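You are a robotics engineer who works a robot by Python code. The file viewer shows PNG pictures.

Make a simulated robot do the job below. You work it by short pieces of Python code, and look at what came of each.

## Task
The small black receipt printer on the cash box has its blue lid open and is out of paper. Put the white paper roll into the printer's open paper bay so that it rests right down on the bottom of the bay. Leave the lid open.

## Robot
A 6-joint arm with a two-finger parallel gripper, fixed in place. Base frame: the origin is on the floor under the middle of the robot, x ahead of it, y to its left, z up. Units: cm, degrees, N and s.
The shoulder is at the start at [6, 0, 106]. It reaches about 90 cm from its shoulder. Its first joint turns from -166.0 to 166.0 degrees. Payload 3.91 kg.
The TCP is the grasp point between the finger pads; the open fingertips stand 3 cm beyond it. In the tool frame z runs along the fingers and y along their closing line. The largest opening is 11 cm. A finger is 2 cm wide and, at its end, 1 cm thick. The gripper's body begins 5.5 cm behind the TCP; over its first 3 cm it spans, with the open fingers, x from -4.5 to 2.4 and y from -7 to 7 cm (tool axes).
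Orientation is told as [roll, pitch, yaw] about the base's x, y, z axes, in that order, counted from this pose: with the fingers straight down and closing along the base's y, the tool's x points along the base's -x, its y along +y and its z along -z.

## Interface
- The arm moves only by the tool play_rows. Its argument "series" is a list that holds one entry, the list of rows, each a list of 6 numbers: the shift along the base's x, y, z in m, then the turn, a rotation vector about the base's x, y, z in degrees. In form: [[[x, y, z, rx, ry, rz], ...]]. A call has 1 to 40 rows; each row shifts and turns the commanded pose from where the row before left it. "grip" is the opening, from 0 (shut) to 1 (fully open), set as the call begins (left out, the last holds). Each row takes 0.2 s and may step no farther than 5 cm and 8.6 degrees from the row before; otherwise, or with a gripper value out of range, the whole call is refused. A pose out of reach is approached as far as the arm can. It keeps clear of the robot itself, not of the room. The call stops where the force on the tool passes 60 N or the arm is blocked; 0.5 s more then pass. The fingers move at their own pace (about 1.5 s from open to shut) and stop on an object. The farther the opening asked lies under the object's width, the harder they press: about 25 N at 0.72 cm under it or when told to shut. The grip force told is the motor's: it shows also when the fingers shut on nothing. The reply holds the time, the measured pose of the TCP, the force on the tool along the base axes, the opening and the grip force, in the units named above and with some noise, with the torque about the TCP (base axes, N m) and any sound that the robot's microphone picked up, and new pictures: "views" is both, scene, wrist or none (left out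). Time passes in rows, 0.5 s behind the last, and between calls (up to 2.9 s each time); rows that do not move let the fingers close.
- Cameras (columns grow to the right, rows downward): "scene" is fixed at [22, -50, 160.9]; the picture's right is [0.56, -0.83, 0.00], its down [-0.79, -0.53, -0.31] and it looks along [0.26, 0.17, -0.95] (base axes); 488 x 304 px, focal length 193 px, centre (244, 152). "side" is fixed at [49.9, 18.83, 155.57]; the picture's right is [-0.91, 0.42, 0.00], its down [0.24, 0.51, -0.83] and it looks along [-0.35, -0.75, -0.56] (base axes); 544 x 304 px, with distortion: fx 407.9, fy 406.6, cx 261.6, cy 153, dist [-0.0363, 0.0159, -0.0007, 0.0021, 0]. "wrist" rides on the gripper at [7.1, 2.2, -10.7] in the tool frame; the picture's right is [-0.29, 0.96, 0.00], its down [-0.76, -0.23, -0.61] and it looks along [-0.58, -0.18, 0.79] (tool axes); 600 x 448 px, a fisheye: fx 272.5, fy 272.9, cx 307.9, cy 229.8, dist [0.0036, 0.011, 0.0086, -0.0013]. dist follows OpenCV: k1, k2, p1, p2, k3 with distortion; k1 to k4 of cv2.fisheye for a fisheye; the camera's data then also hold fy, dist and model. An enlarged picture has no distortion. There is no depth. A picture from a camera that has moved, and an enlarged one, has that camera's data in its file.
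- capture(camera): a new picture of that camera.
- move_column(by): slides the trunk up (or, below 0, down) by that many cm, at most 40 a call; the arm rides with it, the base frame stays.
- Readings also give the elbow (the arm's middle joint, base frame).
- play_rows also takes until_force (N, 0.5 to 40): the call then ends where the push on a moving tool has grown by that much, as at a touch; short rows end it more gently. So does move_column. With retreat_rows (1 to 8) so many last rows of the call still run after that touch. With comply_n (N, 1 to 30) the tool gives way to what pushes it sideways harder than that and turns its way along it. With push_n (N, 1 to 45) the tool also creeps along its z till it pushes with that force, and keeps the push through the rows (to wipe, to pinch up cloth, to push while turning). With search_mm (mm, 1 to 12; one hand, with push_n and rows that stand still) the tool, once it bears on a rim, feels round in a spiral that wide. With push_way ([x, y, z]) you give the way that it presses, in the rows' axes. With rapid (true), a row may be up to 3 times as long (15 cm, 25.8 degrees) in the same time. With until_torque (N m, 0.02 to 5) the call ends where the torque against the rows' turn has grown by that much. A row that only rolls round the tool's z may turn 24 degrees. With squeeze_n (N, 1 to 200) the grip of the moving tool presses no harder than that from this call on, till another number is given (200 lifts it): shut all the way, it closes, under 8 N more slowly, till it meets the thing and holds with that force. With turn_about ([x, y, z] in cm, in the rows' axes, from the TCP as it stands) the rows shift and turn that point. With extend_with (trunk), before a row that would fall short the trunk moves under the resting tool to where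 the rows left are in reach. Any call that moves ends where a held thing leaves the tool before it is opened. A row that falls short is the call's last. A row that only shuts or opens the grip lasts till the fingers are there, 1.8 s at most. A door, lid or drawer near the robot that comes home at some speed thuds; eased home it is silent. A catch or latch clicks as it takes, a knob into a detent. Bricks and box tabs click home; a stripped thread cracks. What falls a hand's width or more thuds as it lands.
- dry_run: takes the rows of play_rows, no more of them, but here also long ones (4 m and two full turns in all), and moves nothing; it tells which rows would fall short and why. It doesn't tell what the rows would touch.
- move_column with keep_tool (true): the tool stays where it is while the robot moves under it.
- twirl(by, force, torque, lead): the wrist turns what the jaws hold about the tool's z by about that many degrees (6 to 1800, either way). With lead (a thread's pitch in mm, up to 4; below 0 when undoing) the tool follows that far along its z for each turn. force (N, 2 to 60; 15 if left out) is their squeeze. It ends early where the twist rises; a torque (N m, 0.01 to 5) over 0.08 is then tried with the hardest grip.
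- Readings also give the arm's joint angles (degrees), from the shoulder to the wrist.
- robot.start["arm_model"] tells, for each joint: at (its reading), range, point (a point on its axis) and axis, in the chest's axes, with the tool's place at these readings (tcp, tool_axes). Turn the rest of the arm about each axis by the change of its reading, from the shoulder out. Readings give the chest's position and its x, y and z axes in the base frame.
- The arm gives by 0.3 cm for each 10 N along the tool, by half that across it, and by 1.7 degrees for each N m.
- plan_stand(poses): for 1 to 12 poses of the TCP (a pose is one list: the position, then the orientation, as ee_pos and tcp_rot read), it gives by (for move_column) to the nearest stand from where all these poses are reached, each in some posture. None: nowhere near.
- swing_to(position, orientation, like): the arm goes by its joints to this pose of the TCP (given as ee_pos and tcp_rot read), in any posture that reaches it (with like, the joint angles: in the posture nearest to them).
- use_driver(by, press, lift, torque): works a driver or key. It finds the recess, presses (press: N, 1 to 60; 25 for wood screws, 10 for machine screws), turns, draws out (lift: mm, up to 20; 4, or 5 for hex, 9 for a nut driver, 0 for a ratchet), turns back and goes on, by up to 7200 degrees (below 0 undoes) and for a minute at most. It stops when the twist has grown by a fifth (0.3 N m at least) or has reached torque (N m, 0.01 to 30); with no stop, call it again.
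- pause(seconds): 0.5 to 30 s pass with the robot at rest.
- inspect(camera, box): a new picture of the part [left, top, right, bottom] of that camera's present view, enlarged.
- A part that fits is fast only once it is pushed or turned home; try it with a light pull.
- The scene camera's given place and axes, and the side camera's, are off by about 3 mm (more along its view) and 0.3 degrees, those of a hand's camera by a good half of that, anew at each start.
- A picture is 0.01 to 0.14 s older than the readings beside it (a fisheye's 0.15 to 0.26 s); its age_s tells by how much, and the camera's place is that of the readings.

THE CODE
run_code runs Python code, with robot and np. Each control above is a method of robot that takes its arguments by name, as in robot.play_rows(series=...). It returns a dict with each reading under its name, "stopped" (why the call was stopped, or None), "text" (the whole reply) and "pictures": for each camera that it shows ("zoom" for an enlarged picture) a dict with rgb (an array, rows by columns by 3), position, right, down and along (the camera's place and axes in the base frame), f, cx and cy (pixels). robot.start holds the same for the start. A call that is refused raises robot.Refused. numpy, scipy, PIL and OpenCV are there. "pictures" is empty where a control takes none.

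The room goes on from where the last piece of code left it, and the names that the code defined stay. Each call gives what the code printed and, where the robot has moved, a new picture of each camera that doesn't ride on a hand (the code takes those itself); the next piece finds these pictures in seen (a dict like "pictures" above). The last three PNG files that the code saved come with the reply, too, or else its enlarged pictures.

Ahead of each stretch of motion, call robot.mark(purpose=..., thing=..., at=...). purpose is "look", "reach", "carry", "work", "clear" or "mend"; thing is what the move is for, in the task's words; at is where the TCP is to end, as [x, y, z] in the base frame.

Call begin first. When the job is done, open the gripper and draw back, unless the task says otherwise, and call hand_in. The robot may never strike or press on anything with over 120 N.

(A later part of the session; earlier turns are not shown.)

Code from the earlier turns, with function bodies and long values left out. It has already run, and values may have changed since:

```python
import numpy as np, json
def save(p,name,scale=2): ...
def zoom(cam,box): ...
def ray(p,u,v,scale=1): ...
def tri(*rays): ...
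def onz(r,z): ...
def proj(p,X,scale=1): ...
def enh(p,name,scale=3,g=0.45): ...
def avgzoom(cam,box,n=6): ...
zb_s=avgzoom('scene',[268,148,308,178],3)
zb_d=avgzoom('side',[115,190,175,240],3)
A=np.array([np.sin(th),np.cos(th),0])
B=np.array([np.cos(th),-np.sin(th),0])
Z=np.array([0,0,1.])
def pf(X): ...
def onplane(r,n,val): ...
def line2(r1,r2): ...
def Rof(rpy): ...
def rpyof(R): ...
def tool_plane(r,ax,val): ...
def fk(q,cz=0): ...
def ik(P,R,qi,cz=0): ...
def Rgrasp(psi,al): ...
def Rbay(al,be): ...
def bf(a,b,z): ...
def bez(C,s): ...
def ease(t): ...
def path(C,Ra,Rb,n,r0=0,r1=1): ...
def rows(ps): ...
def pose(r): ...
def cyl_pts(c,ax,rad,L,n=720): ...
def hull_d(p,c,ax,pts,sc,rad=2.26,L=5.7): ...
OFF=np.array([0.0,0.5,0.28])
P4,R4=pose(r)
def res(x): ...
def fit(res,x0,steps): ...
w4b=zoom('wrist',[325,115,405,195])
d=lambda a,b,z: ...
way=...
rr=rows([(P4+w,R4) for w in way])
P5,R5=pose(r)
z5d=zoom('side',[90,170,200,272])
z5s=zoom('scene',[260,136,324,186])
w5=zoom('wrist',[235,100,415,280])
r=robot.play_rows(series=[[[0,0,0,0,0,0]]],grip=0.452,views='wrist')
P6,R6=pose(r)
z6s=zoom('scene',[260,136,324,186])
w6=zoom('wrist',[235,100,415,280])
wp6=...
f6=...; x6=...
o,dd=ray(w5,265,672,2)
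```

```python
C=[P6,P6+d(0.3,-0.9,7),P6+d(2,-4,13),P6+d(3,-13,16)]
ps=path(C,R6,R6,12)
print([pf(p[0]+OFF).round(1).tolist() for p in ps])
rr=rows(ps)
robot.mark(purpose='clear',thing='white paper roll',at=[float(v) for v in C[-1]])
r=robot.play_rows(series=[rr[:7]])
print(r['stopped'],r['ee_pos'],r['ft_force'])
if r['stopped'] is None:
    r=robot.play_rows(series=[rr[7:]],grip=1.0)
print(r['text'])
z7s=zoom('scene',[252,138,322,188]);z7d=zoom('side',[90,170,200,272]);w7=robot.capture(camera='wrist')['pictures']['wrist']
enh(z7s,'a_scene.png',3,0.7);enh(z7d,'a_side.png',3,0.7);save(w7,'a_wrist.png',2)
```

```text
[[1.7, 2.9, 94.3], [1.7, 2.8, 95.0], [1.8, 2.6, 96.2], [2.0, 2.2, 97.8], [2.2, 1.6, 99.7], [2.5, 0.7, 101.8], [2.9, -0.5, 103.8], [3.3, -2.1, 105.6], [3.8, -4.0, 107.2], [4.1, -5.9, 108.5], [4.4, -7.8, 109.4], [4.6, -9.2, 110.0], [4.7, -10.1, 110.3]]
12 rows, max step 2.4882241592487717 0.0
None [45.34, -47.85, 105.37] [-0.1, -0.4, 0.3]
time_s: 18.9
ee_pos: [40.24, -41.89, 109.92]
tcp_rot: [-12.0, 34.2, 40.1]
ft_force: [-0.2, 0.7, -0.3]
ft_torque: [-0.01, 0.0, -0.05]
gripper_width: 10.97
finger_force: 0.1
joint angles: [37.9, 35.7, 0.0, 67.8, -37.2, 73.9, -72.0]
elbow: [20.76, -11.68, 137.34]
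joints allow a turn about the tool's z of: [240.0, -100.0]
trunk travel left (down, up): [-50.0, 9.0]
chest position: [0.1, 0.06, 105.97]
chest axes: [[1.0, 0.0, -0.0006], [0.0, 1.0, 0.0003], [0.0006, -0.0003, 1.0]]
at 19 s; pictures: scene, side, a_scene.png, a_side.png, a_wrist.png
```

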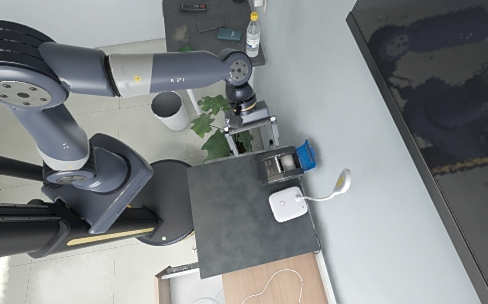

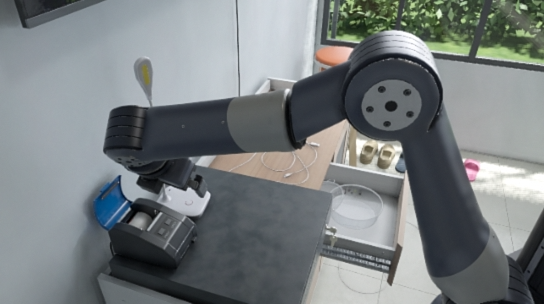

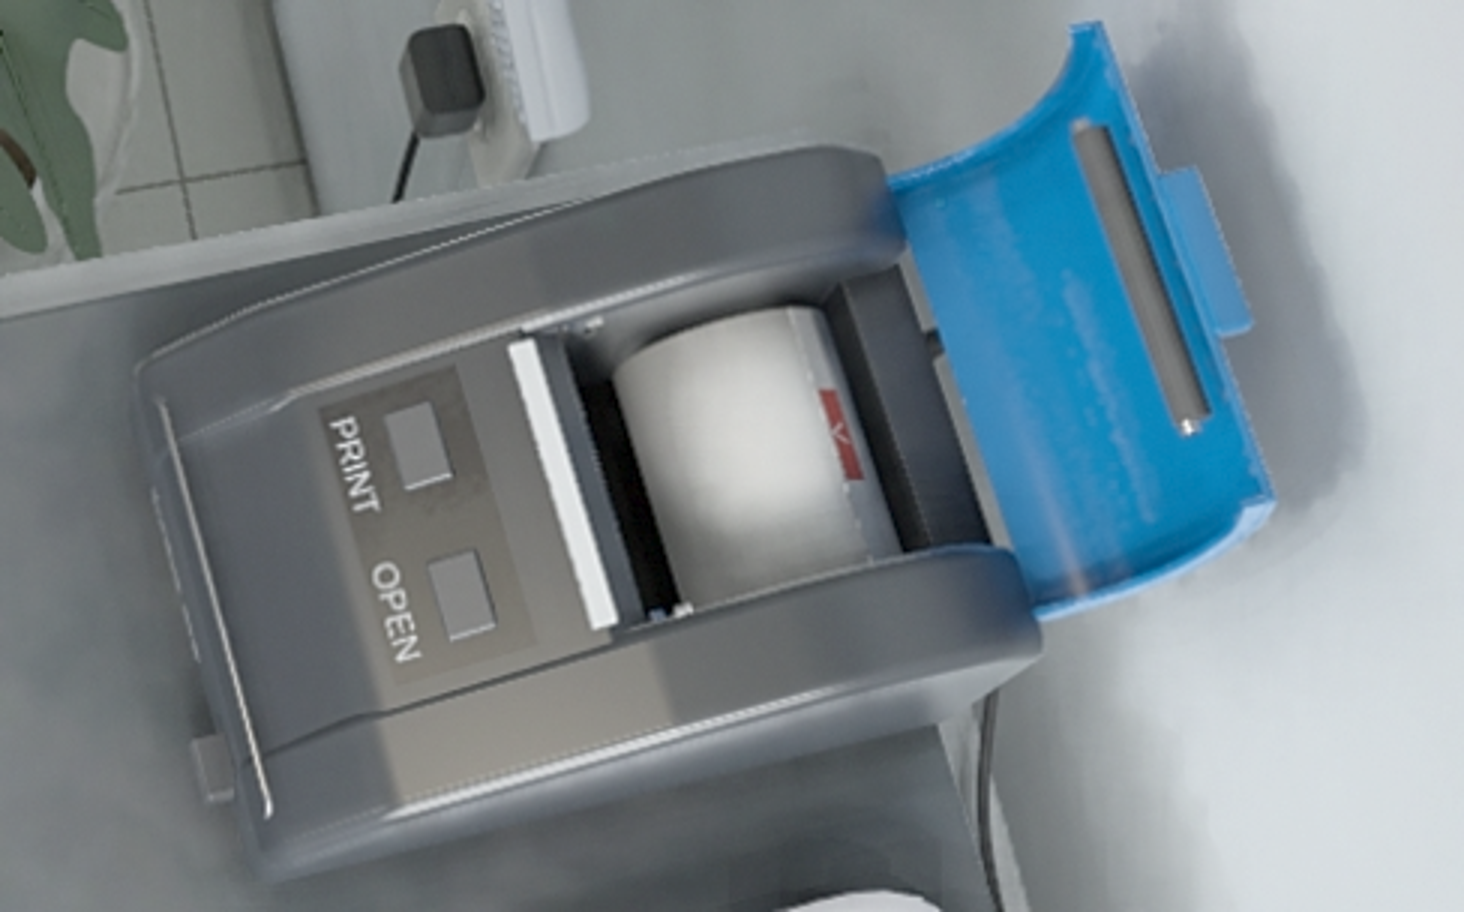

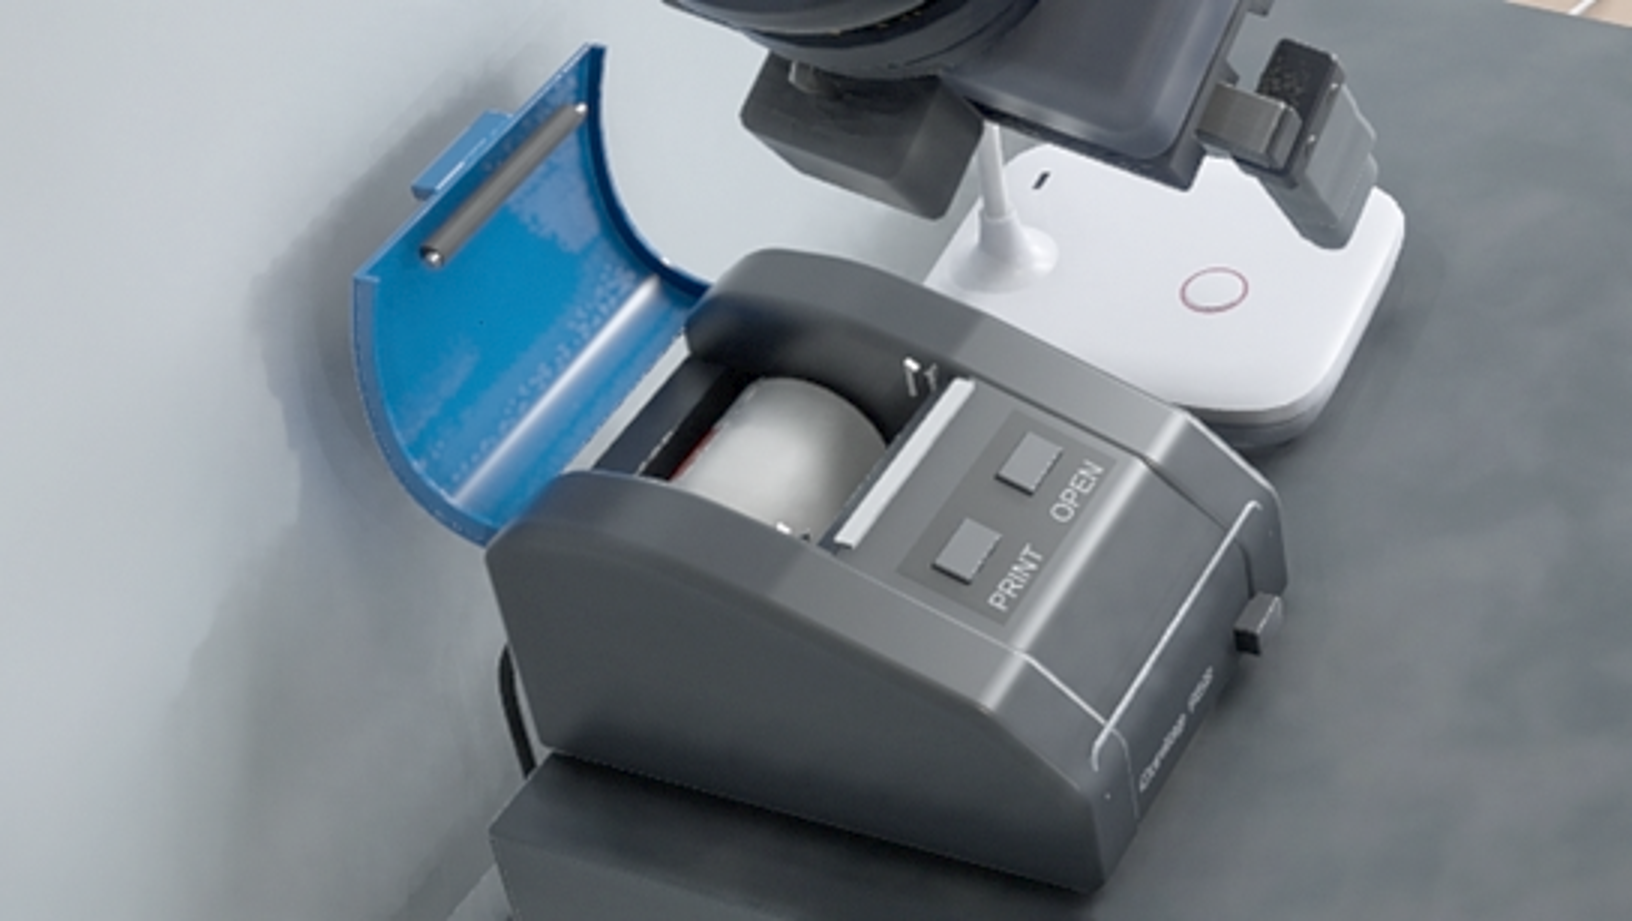

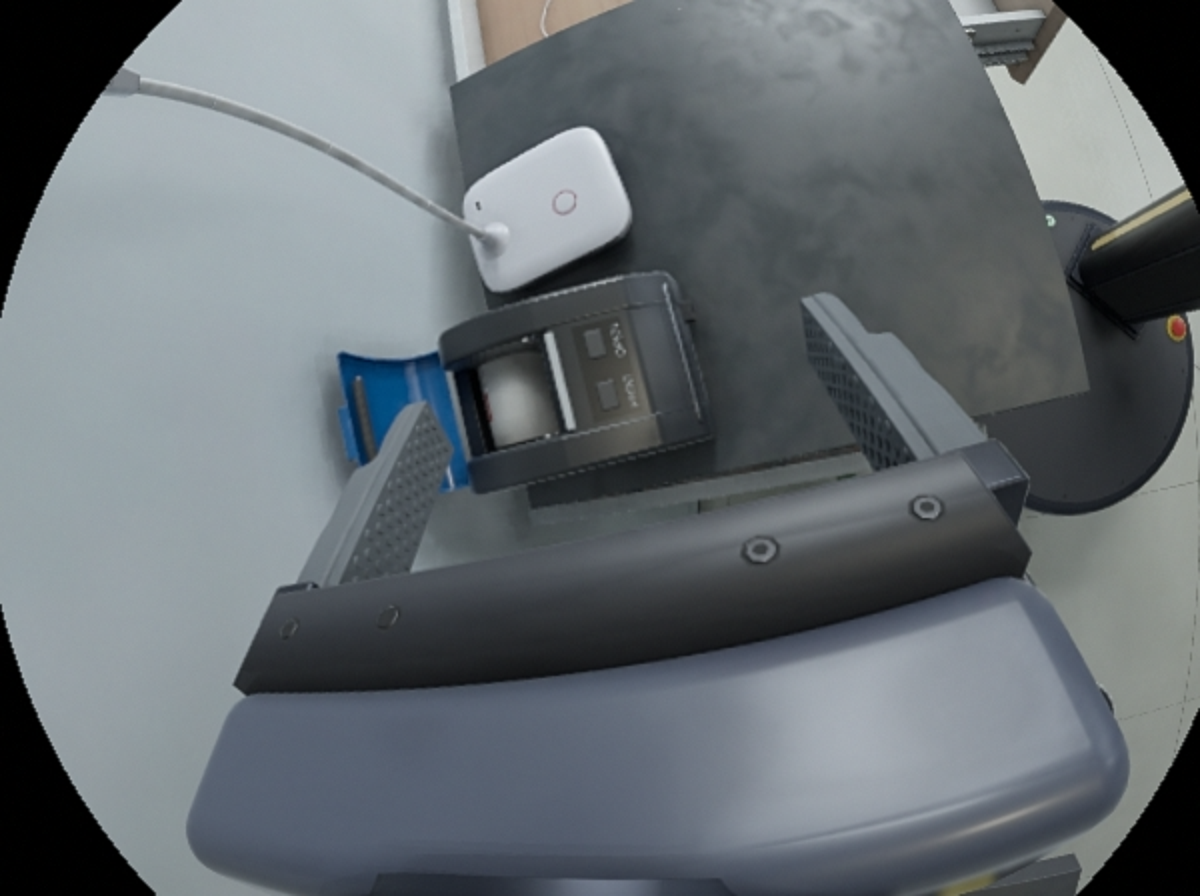

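```python
sp=[(613,378),(650,500),(676,590),(650,345),(710,319),(780,306),(820,312),(860,425),(900,548)]
dp=[(690,455),(745,390),(785,377),(830,391),(870,421),(886,445)]
def res7(x):
    a_=A+B*x[3]+Z*x[4];a_/=np.linalg.norm(a_);c=bf(*x[:3])
    return np.r_[hull_d(z7s,c,a_,sp,3,2.27,5.7),hull_d(z7d,c,a_,dp,3,2.27,5.7)]
x7,f7=fit(res7,[0,3.3,89.3,0,0],[.01,.01,.01,.002,.002]);print(x7,np.degrees(x7[3:]),f7,'underside',x7[2]-2.27)
```

```text
[-0.01  3.25 89.21  0.01 -0.06] [ 0.33 -3.34] [-1.16 -2.68 -5.11  2.01  0.78  1.72  0.6   0.04  2.07 -7.4  -4.02 -0.94
  0.77  2.13  4.41] underside 86.93839470769862
at 19 s; pictures: none, as the robot has not moved
```

Request:
hand_in()

```text
Handed in.
```

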